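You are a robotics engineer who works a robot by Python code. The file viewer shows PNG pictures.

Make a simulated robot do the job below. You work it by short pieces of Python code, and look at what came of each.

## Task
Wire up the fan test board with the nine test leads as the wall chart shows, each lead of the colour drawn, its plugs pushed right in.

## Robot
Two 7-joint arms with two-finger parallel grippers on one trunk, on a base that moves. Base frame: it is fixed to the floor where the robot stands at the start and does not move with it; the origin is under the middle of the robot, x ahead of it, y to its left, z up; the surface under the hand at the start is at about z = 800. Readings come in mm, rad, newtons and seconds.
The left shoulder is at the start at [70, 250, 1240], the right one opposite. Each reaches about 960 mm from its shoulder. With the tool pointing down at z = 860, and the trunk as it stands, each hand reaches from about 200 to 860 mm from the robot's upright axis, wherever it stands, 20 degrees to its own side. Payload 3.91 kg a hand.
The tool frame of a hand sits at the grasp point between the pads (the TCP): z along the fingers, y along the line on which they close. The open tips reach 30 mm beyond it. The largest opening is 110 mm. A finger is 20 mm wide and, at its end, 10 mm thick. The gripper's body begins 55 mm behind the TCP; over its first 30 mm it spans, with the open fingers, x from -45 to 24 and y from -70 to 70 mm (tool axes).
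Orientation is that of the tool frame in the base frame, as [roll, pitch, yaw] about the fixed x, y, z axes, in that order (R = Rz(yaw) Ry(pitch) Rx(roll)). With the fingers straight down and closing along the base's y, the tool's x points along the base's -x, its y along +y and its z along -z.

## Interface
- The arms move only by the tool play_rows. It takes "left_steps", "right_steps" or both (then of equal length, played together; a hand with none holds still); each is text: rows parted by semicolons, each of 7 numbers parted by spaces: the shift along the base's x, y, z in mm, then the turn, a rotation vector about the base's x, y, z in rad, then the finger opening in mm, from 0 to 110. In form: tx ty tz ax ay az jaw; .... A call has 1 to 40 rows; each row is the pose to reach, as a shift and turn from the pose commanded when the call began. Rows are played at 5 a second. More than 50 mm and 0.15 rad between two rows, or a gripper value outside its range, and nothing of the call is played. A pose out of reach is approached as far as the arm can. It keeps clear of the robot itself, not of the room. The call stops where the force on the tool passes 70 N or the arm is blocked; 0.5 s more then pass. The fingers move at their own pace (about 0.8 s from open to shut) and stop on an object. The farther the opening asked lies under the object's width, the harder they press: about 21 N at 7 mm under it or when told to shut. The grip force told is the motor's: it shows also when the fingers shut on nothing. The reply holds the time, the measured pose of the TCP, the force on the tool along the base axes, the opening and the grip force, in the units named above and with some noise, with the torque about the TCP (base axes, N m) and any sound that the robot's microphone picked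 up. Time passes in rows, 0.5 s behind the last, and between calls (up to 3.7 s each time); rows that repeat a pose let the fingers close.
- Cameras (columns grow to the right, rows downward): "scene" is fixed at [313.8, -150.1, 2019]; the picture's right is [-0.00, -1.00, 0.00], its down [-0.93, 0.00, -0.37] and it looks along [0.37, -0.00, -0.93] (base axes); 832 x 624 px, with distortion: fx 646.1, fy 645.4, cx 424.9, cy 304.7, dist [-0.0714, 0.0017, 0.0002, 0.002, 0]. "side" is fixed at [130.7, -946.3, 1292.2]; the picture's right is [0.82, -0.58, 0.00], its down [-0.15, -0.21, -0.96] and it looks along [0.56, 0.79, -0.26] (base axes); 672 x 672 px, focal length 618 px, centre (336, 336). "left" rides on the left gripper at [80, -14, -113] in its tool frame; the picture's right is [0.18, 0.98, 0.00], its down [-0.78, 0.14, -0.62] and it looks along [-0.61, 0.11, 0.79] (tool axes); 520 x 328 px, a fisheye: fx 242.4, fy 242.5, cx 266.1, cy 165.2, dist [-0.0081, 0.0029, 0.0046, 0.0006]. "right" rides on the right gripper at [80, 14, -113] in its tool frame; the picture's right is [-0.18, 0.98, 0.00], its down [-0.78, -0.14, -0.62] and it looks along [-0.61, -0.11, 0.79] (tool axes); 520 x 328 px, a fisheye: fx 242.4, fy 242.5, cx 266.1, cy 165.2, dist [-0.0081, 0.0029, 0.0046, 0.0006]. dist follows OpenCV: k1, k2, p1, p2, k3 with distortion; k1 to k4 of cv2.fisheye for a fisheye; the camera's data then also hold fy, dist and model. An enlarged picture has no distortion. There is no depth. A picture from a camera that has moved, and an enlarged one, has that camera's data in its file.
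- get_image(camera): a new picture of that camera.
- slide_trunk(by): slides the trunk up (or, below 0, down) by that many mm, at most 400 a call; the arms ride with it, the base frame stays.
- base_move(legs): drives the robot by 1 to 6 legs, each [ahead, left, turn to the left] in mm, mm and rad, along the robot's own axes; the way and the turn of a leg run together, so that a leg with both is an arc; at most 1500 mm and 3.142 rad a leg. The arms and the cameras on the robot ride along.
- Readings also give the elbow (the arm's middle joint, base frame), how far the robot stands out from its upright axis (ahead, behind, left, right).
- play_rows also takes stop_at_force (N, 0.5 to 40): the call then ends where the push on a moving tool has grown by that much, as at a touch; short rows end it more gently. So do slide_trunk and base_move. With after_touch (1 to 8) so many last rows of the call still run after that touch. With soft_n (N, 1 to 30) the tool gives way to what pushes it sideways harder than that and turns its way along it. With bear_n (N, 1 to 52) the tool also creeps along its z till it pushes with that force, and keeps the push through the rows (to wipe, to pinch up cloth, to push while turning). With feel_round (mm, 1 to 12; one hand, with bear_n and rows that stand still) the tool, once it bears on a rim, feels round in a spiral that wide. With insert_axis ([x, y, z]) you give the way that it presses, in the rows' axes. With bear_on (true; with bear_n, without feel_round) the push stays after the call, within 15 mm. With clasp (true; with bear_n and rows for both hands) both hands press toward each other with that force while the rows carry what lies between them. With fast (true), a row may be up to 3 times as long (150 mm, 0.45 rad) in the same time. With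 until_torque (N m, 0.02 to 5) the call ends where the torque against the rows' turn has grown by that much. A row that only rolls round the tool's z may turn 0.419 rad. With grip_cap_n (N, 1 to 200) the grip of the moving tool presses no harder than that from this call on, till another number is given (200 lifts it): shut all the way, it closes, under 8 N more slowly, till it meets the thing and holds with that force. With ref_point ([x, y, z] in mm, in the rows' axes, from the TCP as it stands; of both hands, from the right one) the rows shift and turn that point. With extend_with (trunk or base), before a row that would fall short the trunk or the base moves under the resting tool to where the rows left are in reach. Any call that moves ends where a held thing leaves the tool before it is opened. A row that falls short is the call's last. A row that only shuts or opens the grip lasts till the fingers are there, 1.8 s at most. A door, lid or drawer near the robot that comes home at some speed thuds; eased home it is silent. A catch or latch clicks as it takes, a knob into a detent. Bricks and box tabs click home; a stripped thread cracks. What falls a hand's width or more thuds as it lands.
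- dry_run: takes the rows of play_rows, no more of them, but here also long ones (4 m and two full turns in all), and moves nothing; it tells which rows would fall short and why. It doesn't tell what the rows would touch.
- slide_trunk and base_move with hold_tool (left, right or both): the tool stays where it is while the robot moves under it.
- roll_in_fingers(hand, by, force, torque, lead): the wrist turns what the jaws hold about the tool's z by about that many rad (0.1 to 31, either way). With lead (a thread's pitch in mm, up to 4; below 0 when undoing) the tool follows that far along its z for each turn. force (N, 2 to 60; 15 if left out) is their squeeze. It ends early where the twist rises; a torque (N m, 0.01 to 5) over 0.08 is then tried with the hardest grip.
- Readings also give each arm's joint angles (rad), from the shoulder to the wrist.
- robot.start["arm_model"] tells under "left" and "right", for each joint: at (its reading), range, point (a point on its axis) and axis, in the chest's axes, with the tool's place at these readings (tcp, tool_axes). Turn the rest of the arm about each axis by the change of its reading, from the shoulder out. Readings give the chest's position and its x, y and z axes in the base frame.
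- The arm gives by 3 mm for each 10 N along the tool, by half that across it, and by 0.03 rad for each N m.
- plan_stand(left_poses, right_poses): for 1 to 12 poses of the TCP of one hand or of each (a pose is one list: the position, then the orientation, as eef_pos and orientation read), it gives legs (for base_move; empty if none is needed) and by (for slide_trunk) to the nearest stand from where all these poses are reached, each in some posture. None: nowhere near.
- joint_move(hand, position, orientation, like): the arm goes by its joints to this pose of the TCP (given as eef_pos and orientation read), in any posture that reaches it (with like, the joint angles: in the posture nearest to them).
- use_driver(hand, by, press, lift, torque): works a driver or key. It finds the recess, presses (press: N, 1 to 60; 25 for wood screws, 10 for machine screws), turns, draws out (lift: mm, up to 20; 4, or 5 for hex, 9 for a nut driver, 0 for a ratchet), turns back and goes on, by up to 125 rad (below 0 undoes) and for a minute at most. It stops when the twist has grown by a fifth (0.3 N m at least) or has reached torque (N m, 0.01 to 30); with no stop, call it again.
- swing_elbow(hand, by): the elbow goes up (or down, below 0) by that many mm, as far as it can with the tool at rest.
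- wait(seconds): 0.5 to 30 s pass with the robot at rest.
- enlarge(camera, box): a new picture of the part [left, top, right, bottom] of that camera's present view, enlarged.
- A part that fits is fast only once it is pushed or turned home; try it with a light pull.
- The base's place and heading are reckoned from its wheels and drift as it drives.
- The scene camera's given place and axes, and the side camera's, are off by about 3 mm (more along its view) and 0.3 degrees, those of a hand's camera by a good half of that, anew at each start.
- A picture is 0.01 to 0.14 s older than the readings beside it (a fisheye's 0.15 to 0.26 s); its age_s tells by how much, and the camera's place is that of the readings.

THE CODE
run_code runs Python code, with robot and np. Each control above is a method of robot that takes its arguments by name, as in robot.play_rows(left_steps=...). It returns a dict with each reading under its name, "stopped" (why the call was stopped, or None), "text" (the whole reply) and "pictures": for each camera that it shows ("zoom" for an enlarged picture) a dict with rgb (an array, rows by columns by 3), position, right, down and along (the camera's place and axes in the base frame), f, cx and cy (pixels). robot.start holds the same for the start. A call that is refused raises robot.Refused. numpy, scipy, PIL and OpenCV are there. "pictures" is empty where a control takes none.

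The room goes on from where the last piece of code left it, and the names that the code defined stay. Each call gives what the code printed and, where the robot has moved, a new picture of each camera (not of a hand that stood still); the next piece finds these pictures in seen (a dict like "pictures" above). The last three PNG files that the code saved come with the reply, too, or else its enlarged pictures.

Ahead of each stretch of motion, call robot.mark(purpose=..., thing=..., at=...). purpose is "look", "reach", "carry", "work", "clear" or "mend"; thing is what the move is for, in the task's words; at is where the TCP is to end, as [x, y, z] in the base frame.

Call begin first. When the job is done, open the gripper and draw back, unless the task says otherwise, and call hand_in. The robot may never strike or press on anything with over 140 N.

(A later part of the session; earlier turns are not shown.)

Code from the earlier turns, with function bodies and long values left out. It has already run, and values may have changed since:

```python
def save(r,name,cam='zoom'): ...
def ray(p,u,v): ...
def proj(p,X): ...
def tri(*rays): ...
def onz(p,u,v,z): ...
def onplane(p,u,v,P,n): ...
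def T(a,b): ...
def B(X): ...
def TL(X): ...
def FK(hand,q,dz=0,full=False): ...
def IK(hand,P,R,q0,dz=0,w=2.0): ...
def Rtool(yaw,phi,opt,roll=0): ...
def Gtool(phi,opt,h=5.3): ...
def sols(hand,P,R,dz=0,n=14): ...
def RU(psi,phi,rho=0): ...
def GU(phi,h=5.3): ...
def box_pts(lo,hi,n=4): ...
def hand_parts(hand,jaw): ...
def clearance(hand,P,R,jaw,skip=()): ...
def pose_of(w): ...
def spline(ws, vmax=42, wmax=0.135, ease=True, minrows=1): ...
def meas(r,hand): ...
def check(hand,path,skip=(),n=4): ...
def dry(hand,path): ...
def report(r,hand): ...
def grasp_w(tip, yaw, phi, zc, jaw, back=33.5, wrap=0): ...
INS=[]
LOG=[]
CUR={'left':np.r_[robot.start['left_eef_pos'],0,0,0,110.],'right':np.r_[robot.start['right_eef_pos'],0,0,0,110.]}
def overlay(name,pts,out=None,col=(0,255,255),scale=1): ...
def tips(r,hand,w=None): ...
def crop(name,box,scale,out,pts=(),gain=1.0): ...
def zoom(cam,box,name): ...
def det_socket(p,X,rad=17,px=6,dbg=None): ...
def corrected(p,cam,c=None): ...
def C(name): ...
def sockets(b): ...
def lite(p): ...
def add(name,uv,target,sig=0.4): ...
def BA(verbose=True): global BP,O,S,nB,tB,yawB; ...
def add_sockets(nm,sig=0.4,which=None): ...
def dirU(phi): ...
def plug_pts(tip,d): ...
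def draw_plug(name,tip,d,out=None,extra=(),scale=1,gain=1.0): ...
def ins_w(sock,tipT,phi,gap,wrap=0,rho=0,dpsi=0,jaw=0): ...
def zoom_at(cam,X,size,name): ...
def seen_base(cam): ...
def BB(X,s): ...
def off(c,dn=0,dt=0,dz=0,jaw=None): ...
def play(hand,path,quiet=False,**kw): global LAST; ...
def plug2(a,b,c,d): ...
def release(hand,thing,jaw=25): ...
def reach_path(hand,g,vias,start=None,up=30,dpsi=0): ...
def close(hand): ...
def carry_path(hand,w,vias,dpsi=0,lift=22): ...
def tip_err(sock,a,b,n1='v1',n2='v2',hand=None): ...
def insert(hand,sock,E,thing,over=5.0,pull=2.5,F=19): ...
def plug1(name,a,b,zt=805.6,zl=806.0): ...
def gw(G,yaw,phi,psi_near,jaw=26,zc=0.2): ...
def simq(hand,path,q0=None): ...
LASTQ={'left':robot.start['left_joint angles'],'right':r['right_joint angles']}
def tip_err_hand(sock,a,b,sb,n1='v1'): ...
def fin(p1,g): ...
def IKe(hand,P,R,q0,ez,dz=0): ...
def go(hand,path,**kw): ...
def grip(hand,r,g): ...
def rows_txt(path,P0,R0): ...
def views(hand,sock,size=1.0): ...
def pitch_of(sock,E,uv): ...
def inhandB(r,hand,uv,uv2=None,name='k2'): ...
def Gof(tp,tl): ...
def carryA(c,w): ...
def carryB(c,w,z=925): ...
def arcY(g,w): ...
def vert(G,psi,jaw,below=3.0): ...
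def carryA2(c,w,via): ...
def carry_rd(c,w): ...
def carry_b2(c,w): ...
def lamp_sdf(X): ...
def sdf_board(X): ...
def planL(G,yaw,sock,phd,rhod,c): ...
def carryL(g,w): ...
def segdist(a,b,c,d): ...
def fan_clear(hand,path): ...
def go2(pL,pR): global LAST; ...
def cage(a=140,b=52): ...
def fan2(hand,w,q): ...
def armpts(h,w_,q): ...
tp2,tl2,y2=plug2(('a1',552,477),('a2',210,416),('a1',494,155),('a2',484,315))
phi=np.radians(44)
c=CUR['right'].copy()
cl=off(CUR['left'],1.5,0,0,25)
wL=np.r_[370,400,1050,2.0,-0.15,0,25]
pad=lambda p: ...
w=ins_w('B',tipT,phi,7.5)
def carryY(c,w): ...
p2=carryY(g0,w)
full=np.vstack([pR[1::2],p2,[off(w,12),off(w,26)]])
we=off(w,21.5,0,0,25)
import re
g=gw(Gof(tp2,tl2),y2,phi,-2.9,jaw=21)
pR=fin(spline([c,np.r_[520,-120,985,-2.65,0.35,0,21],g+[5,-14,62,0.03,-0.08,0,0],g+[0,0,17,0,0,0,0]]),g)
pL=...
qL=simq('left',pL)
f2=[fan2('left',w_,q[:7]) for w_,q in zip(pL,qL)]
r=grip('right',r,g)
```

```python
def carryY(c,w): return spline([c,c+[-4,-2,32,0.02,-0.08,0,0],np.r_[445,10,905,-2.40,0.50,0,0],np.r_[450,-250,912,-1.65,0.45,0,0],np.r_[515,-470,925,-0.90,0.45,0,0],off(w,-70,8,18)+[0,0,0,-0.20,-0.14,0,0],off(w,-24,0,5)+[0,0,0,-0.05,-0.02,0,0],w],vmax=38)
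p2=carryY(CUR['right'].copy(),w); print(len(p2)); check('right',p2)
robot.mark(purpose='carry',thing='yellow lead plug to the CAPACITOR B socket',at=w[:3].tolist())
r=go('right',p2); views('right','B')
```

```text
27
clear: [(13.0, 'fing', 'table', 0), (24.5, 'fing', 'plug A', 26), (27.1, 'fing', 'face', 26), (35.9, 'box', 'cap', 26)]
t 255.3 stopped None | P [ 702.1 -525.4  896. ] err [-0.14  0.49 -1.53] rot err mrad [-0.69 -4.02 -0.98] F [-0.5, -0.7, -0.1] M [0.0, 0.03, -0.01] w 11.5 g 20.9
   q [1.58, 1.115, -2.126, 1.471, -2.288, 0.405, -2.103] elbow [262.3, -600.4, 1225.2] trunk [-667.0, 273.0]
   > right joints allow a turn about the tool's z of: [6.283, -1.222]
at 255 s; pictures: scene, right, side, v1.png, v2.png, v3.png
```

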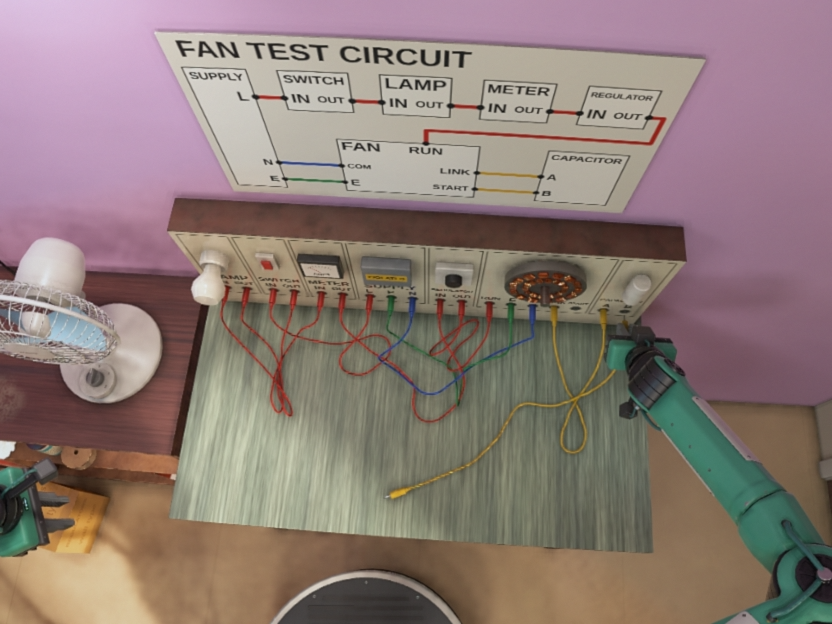

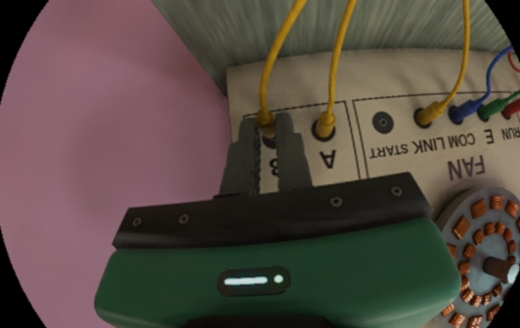

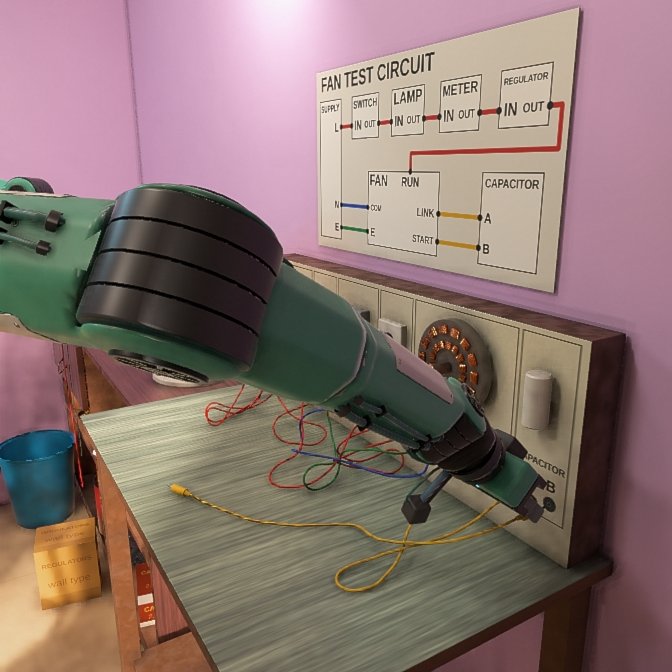

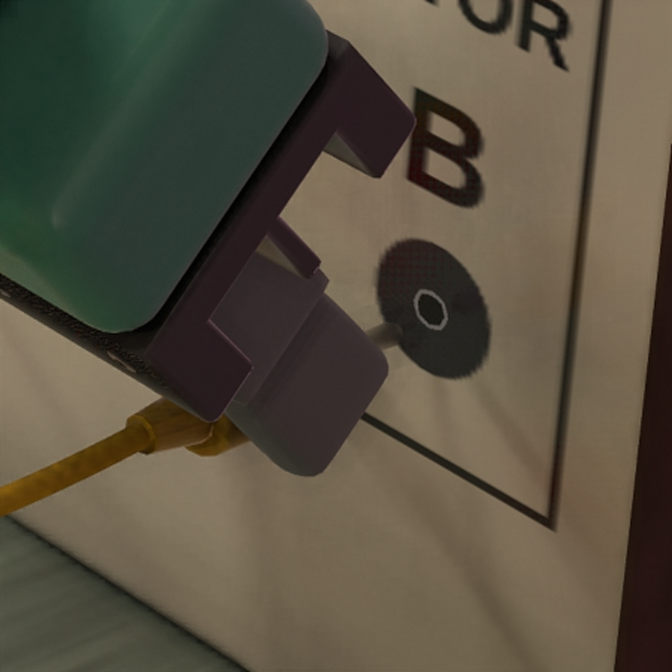

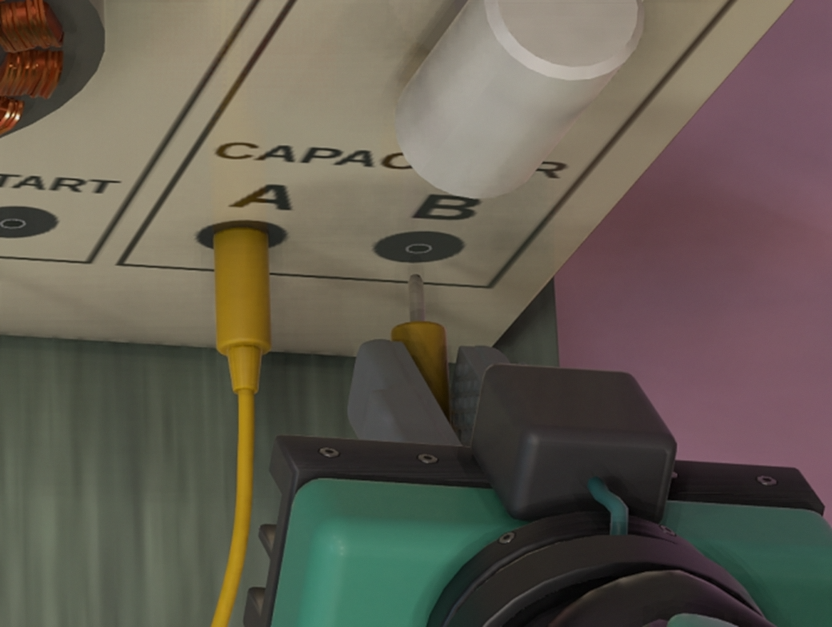

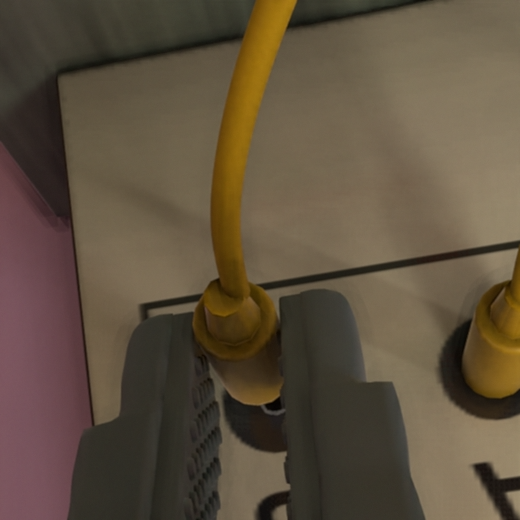

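```python
E=tip_err('B',(399,331),(416,275),hand='right')
assert abs(E[1])<3 and abs(E[2])<3 and -11<E[0]<-4
r=insert('right','B',E,'yellow lead plug into the CAPACITOR B socket'); LASTQ['right']=r['right_joint angles']; print(INS)
```

```text
tip vs socket (n,t,z) [-6.5   0.17 -1.69] res 0.14
 tip in commanded tool [-17.68  -0.33  51.71] assumed [-18.14  -0.5   49.81]
t 258.3 stopped None | P [ 722.4 -526.7  898.4] err [ 2.21  0.54 -0.83] rot err mrad [-2.19 -4.92 -3.38] F [3.7, -0.6, -2.0] M [-0.02, 0.06, 0.0] w 11.5 g 20.6
   q [1.588, 1.07, -2.14, 1.403, -2.206, 0.382, -2.164] elbow [277.6, -594.7, 1226.4] trunk [-667.0, 273.0]
   > right joints allow a turn about the tool's z of: [6.283, -1.222]
   > heard: snap
advance 20.17362119718691 home 20.50334485373632
['REG_OUT', 'RUN', 'SW_IN', 'L', 'FE', 'REG_IN', 'E', 'MET_OUT', 'LINK', 'A', 'MET_IN', 'SW_OUT', 'COM', 'LAMP_OUT', 'N', 'LAMP_IN', 'B']
at 258 s; pictures: scene, right, side, v1.png, v2.png
```

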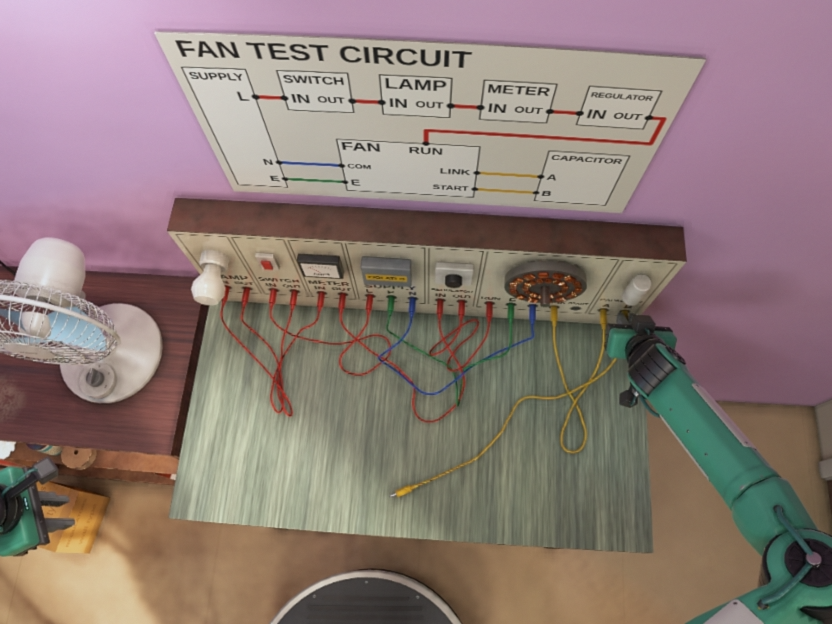

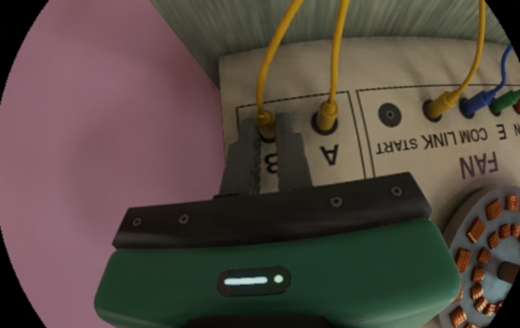

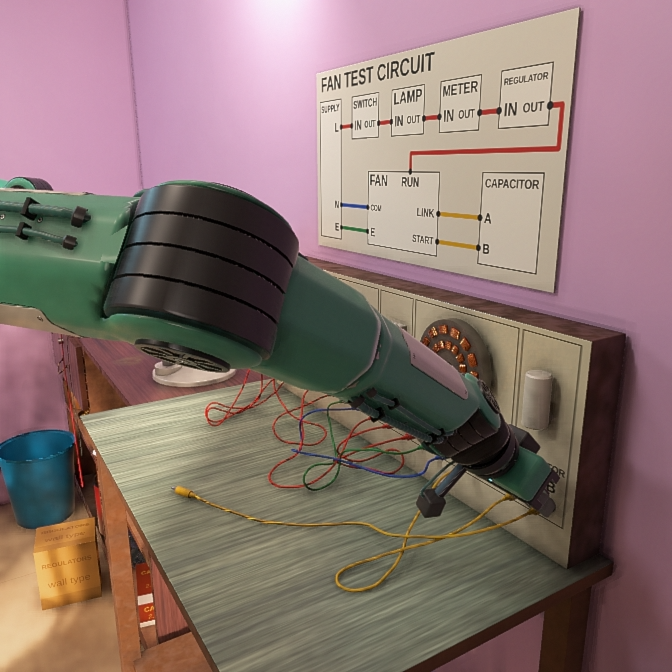

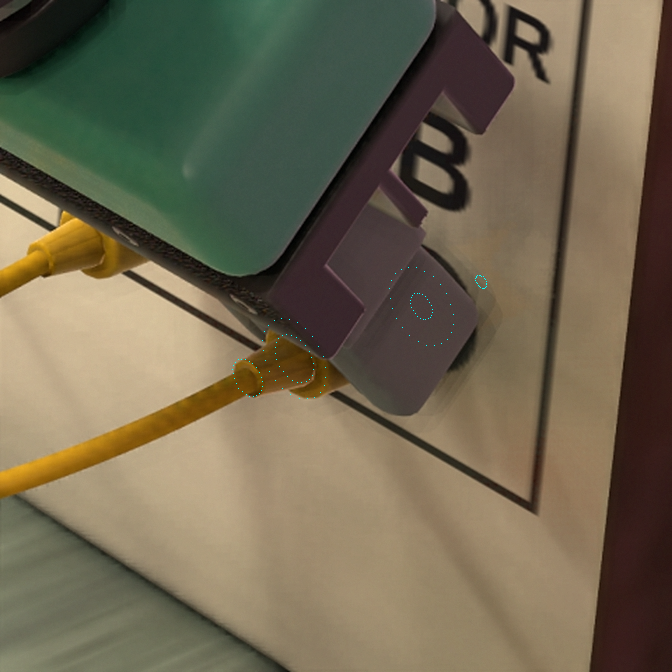

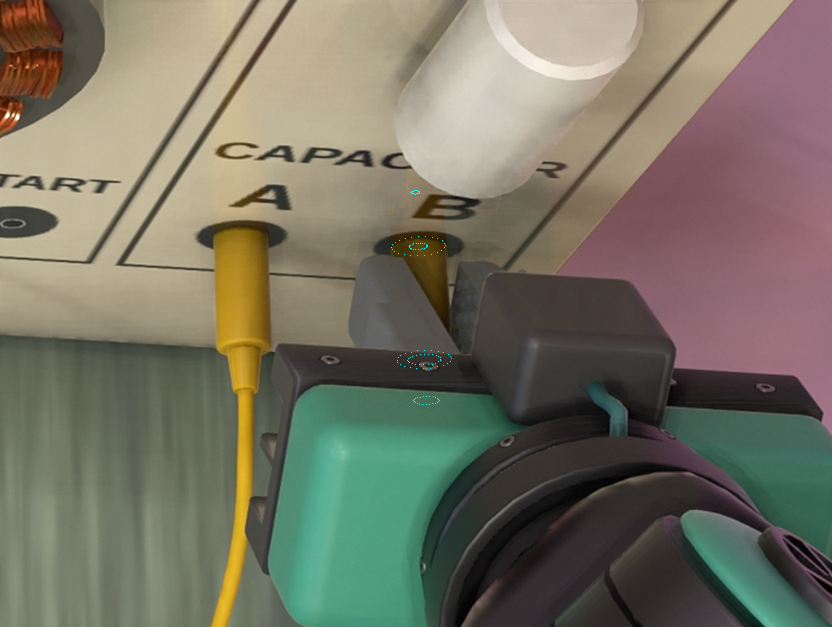

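```python
zoom('scene',[370,465,440,518],'a1'); zoom('side',[155,465,215,525],'a2')
```

```text
at 258 s; pictures: a1.png, a2.png
```

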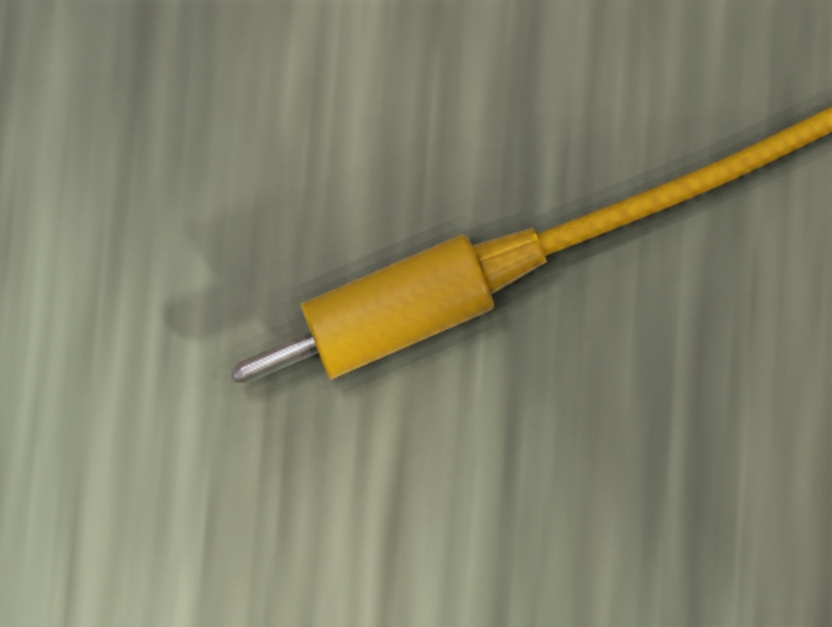

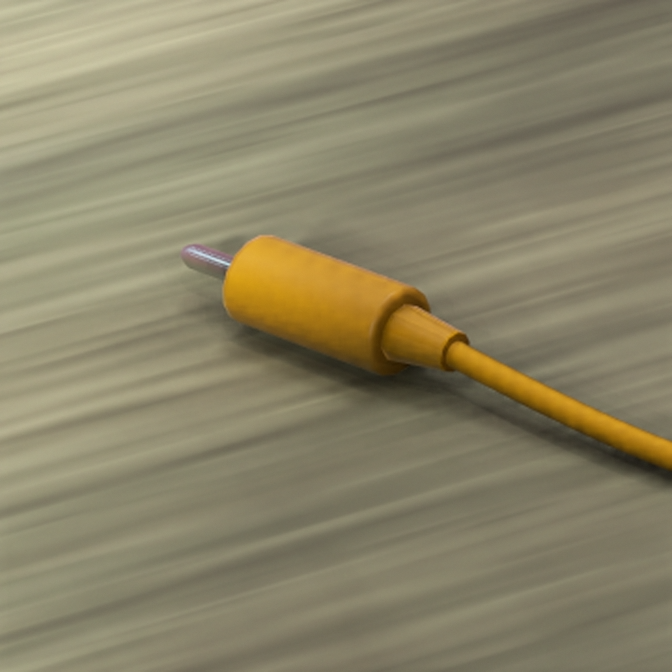

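```python
tp,tl,yy=plug2(('a1',232,376),('a2',184,253),('a1',541,246),('a2',457,352))
ph_=-np.radians(49); g=gw(Gof(tp,tl),yy,ph_,-1.2,jaw=25); print('g',g)
cr=off(CUR['right'],1.5,0,0,25)
pR=fin(spline([cr,off(cr,-30,0,20),np.r_[590,-420,965,-0.40,0.20,0,25],np.r_[490,-260,935,-0.90,-0.45,0,25],g+[8,-18,58,0.04,0.08,0,0],g+[0,0,17,0,0,0,0]]),g)
print(len(pR)); check('right',pR,skip=('B',))
tT=GU(ph_,5.3)+34*dirU(ph_); w=ins_w('START',tT,ph_,7.5,wrap=-1); print('w',w)
def carryS(c,w): return spline([c,c+[3,-2,26,-0.03,0.03,0,0],np.r_[510,-215,920,c[3]+(w[3]-c[3])*0.38,-0.55,0,0],np.r_[600,-360,930,c[3]+(w[3]-c[3])*0.74,-0.60,0,0],off(w,-32,5,8)+[0,0,0,0.08,0.05,0,0],w])
g0=g.copy(); g0[6]=0; p2=carryS(g0,w); print(len(p2)); check('right',p2)
we=off(w,21.5,0,0,25); check('right',np.array([we,we]),skip=('START',))
print(np.round(simq('right',np.vstack([pR,p2]))[::3],2))
full=np.vstack([pR[:-3],[g],p2,[off(w,26)]]); print(len(full))
if len(full)>40: full=full[np.linspace(0,len(full)-1,40).round().astype(int)]
print(robot.dry_run(right_steps=rows_txt(full,*pose_of(CUR['right'])))['text'])
```

```text
tip [422.24 -84.68 805.66] tail [ 442.14 -132.8   805.87] len 52.1 yaw 112.5 [0.32 0.02]
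g [ 441.21 -130.53  827.43   -1.18   -0.86    0.     25.  ]
22
clear: [(0.2, 'fing', 'table', 21), (7.3, 'fing', 'plug B', 0), (13.1, 'fing', 'plug A', 0), (19.1, 'fing', 'face', 0)]
w [ 705.96 -432.7   896.24   -3.21   -0.86    0.      0.  ]
19
clear: [(14.1, 'fing', 'table', 0), (24.5, 'fing', 'plug LINK', 17), (28.4, 'fing', 'face', 18), (36.8, 'fing', 'plug A', 18)]
clear: [(6.9, 'fing', 'face', 0), (12.6, 'fing', 'plug LINK', 0), (23.7, 'cam', 'stator', 0), (24.3, 'fing', 'plug A', 0)]
[[ 1.59  1.09 -2.14  1.43 -2.21  0.39 -2.17  0.01]
 [ 1.75  1.18 -2.14  1.71 -2.06  0.78 -2.16  0.07]
 [ 1.81  1.1  -2.12  1.77 -1.74  1.11 -2.04  0.04]
 [ 1.78  1.03 -2.09  1.8  -1.45  1.24 -1.82  0.03]
 [ 1.68  0.99 -2.05  1.84 -1.19  1.16 -1.61  0.02]
 [ 1.49  0.91 -1.99  1.88 -1.    0.89 -1.46  0.03]
 [ 1.28  0.85 -1.94  1.81 -0.9   0.73 -1.56  0.02]
 [ 1.25  0.84 -1.94  1.78 -0.89  0.72 -1.59  0.  ]
 [ 1.47  0.91 -2.06  1.94 -1.07  0.61 -1.21  0.18]
 [ 1.71  0.95 -2.24  2.03 -1.41  0.5  -0.57  0.25]
 [ 1.78  1.03 -2.28  2.02 -1.68  0.5  -0.06  0.15]
 [ 1.78  1.13 -2.26  1.93 -1.85  0.51  0.29  0.12]
 [ 1.66  1.15 -2.15  1.81 -2.18  0.52  0.79  0.24]
 [ 1.42  1.07 -1.93  1.63 -2.64  0.58  1.34  0.12]]
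40
every row is in reach
at 258 s; pictures: scene, side
```

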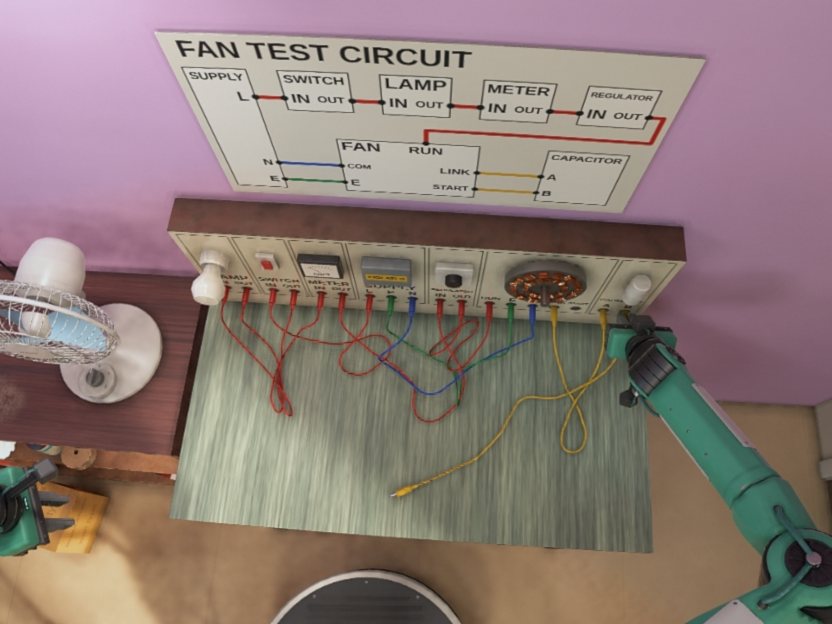

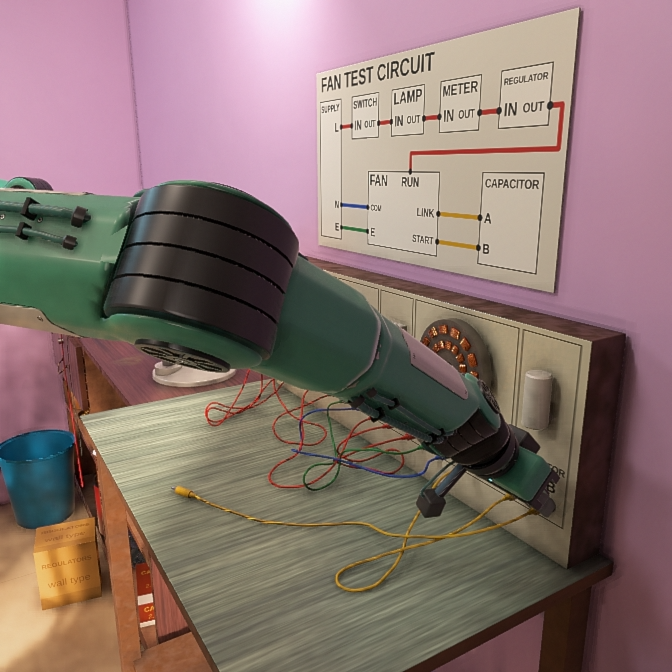

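```python
release('right','yellow lead plug in the CAPACITOR B socket')
robot.mark(purpose='reach',thing='second plug of the last yellow lead',at=g[:3].tolist())
r=go('right',pR)
r=grip('right',r,g)
```

```text
t 264.0 stopped None | P [ 440.6 -130.7  828.6] err [-0.61 -0.17  1.17] rot err mrad [-2.19 -0.48 -2.61] F [0.3, 0.8, 0.5] M [-0.02, 0.0, -0.01] w 25.3 g 0.1
   q [1.274, 0.853, -1.943, 1.817, -0.909, 0.723, -1.562] elbow [331.9, -538.4, 1142.6] trunk [-667.0, 273.0]
   > right joints allow a turn about the tool's z of: [5.236, -1.571]
t 264.8 stopped None | P [ 440.5 -130.7  828.5] err [-0.71 -0.17  1.07] rot err mrad [-4.79  0.58  1.65] F [-0.2, 0.7, -0.5] M [-0.05, -0.01, 0.04] w 11.3 g 21.2
   q [1.274, 0.852, -1.943, 1.817, -0.909, 0.723, -1.56] elbow [331.9, -538.4, 1142.6] trunk [-667.0, 273.0]
   > right joints allow a turn about the tool's z of: [5.236, -1.571]
at 265 s; pictures: scene, right, side, k2.png
```

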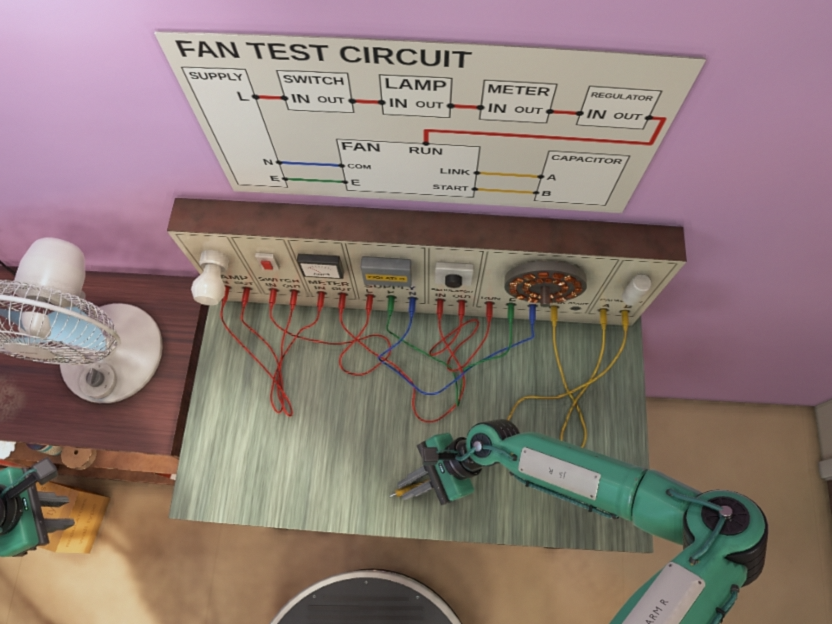

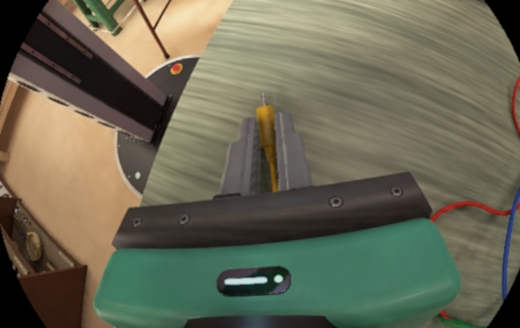

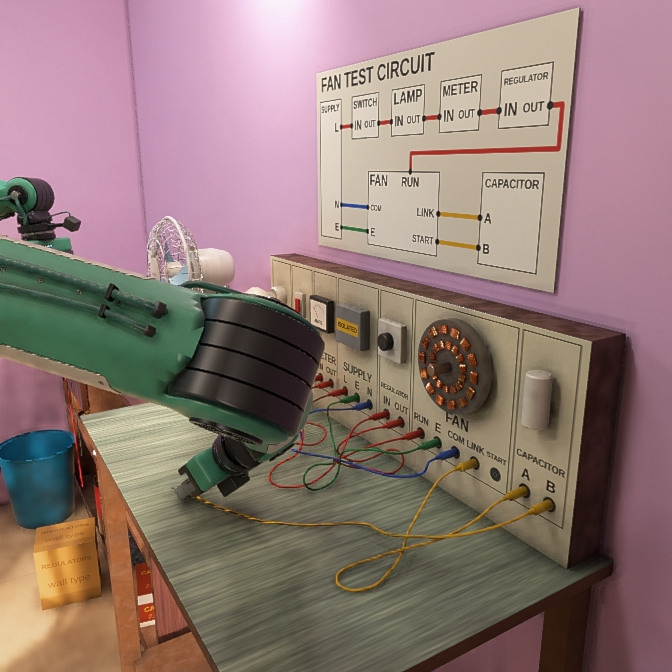

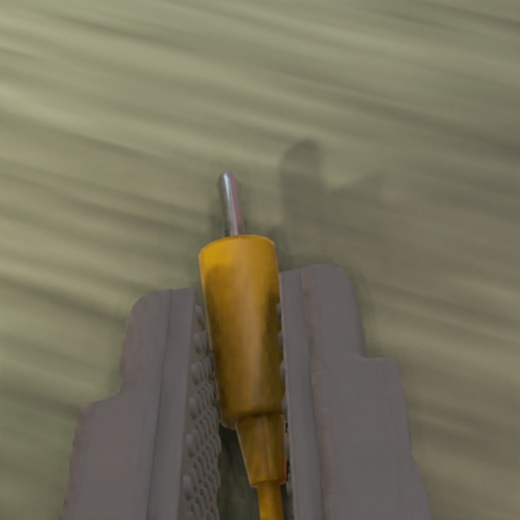

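```python
tipT=inhandB(r,'right',(226,174),(268,482)); print(tT)
assert np.linalg.norm(tipT-tT)<4
w=ins_w('START',tipT,ph_,7.5,wrap=-1); p2=carryS(CUR['right'].copy(),w); check('right',p2)
robot.mark(purpose='carry',thing='yellow lead plug to the FAN START socket',at=w[:3].tolist())
r=go('right',p2); views('right','START')
```

```text
tipT [16.71  0.25 53.8 ]
yaw in hand (tool y) -0.624891825310435 len 51.96777747145065
[16.31  0.   52.18]
clear: [(14.1, 'fing', 'table', 0), (24.8, 'fing', 'plug LINK', 17), (29.9, 'fing', 'face', 18), (37.1, 'fing', 'plug A', 18)]
t 269.1 stopped None | P [ 704.2 -433.   897. ] err [-0.29 -0.65  0.01] rot err mrad [3.51 6.99 0.48] F [0.1, 0.1, 0.0] M [0.0, -0.04, 0.01] w 11.2 g 20.8
   q [1.412, 1.07, -1.897, 1.627, -2.637, 0.6, 1.335] elbow [274.9, -589.6, 1189.7] trunk [-667.0, 273.0]
   > right joints allow a turn about the tool's z of: [3.142, -4.887]
at 269 s; pictures: scene, right, side, v1.png, v2.png, v3.png
```

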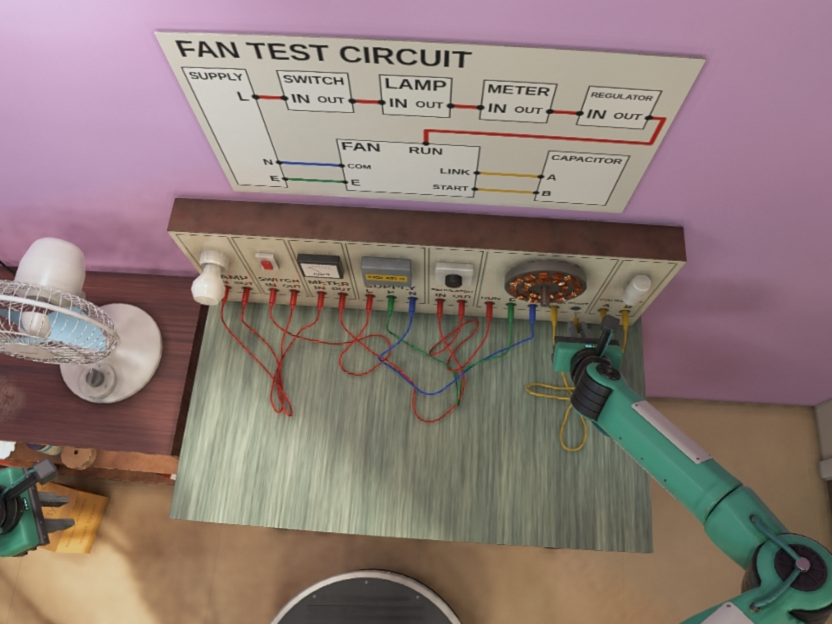

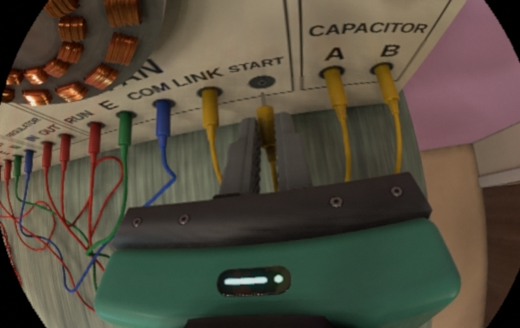

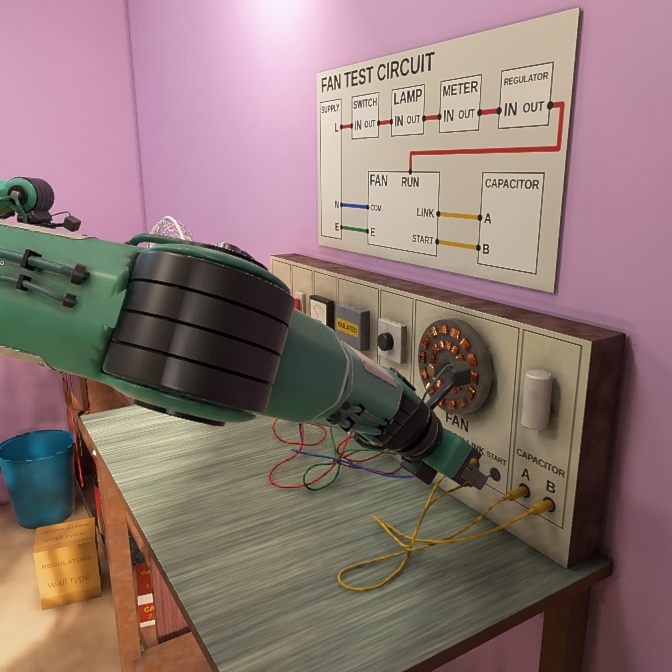

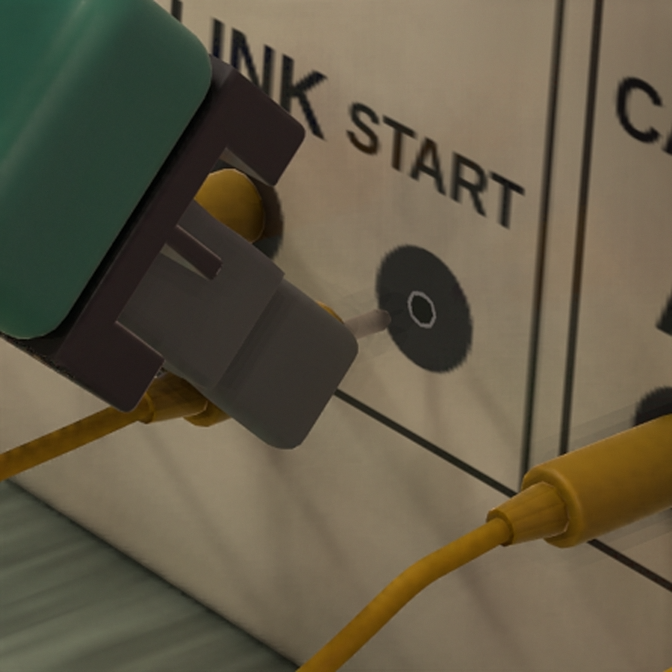

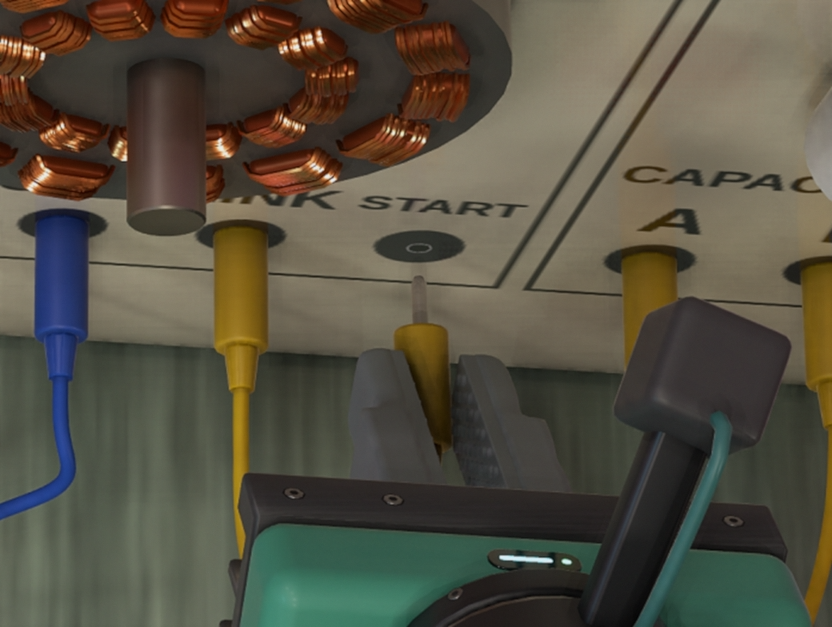

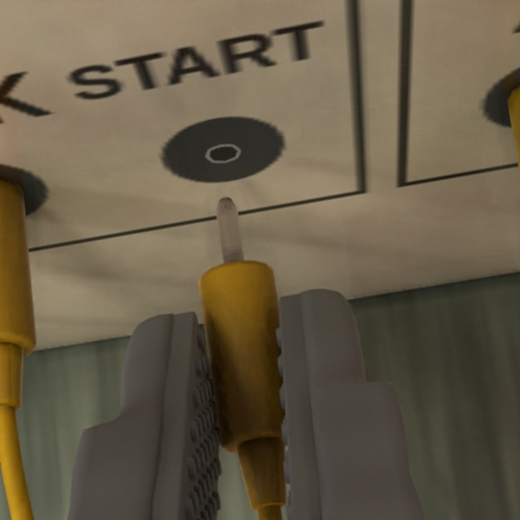

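```python
E1=tip_err('START',(390,318),(419,276),hand='right'); E2=tip_err_hand('START',(390,318),(225,199),(223,153))
E=(E1+E2)/2
assert np.abs(E1-E2).max()<1.8 and abs(E[1])<3 and abs(E[2])<3 and -11<E[0]<-4
r=insert('right','START',E,'yellow lead plug into the FAN START socket'); LASTQ['right']=r['right_joint angles']; print(INS,len(INS))
```

```text
tip vs socket (n,t,z) [-7.53 -0.06  0.45] res 0.27
 tip in commanded tool [17.03  0.32 53.48] assumed [16.71  0.25 53.8 ]
by hand cam [-7.75  0.24  0.27] res 0.66 du [8.09 2.8 ]
t 272.1 stopped None | P [ 725.6 -433.7  895.5] err [ 2.01 -0.   -1.13] rot err mrad [3.5  6.99 2.48] F [2.4, -0.1, -1.0] M [0.01, -0.06, 0.0] w 11.1 g 20.8
   q [1.419, 1.026, -1.908, 1.55, -2.595, 0.565, 1.307] elbow [288.1, -582.4, 1191.0] trunk [-667.0, 273.0]
   > right joints allow a turn about the tool's z of: [3.142, -4.887]
   > heard: snap
advance 21.154885563106888 home 21.644193792453905
['REG_OUT', 'RUN', 'SW_IN', 'L', 'FE', 'REG_IN', 'E', 'MET_OUT', 'LINK', 'A', 'MET_IN', 'SW_OUT', 'COM', 'LAMP_OUT', 'N', 'LAMP_IN', 'B', 'START'] 18
at 272 s; pictures: scene, right, side, v1.png, v2.png
```

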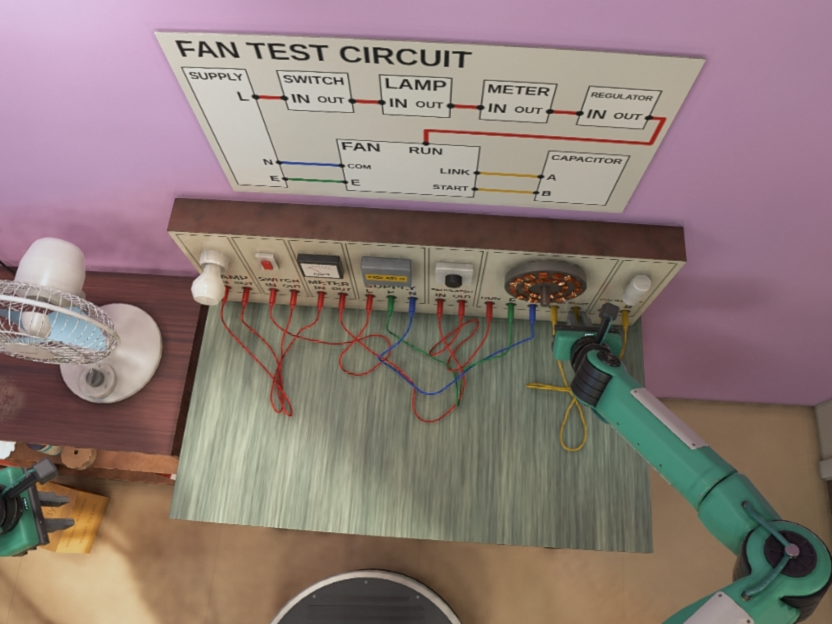

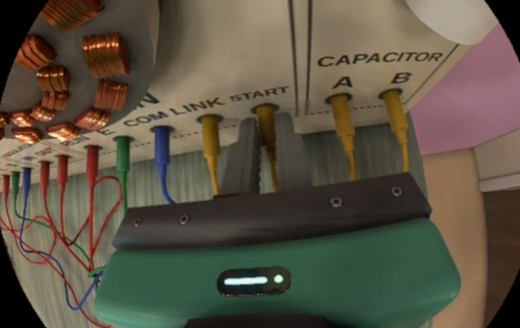

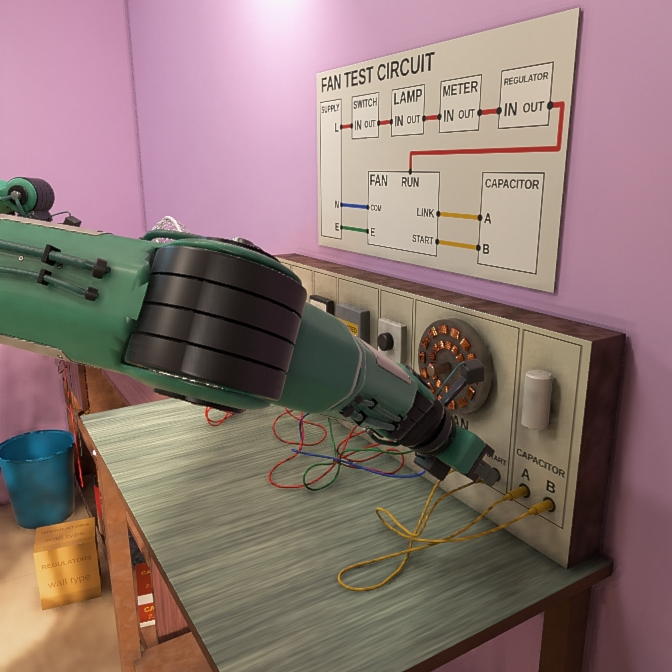

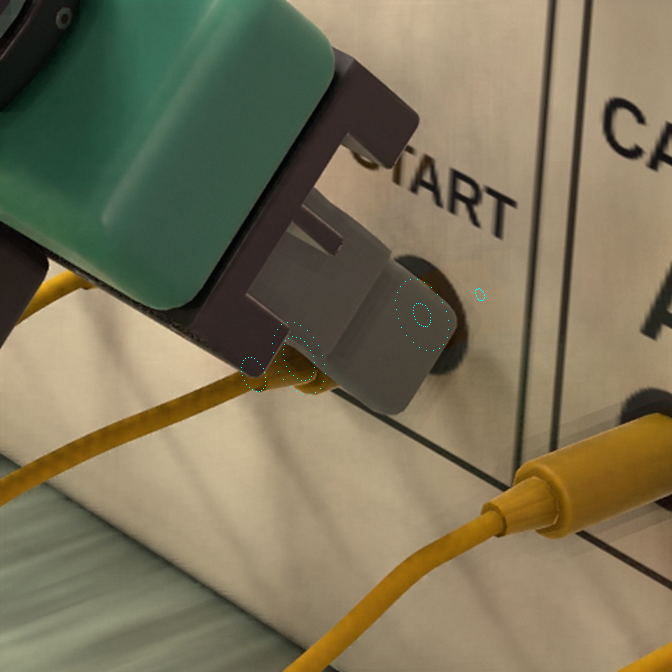

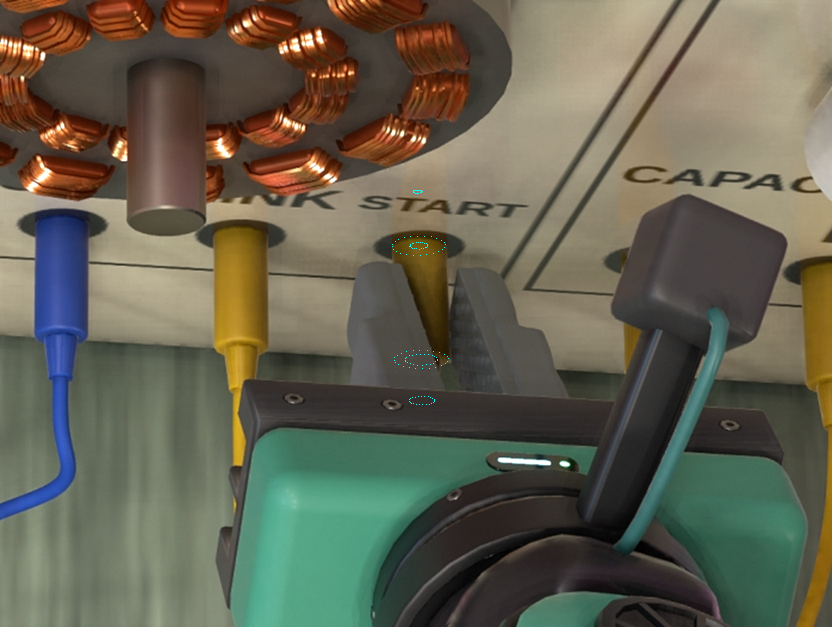

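```python
cr=off(CUR['right'],1.5,0,0,25)
wE=np.r_[460,-440,1130,-2.9,-0.25,0,50]
pR=spline([cr,off(cr,-30,0,16),np.r_[600,-428,985,-3.1,-0.62,0,30],wE]); check('right',pR,skip=('START',))
release('right','yellow lead plug in the FAN START socket')
robot.mark(purpose='clear',thing='fan test board',at=wE[:3].tolist())
r=go('right',pR)
zoom('scene',[205,255,365,375],'f1'); zoom('scene',[350,260,510,380],'f2'); zoom('scene',[490,270,650,390],'f3')
```

```text
clear: [(6.3, 'fing', 'plug START', 0), (12.3, 'fing', 'plug LINK', 0), (21.7, 'fing', 'face', 0), (24.5, 'fing', 'plug A', 0)]
t 275.6 stopped None | P [ 460.1 -439.5 1129.6] err [ 0.1  0.5 -0.4] rot err mrad [ 1.49  8.6  -4.72] F [-0.7, -0.4, 0.1] M [0.02, -0.04, 0.03] w 50.2 g 0.2
   q [1.969, 1.52, -1.735, 2.136, -1.517, 1.531, 0.382] elbow [108.9, -647.8, 1241.8] trunk [-667.0, 273.0]
   > right joints allow a turn about the tool's z of: [2.618, -3.316]
at 276 s; pictures: scene, right, side, f1.png, f2.png, f3.png
```

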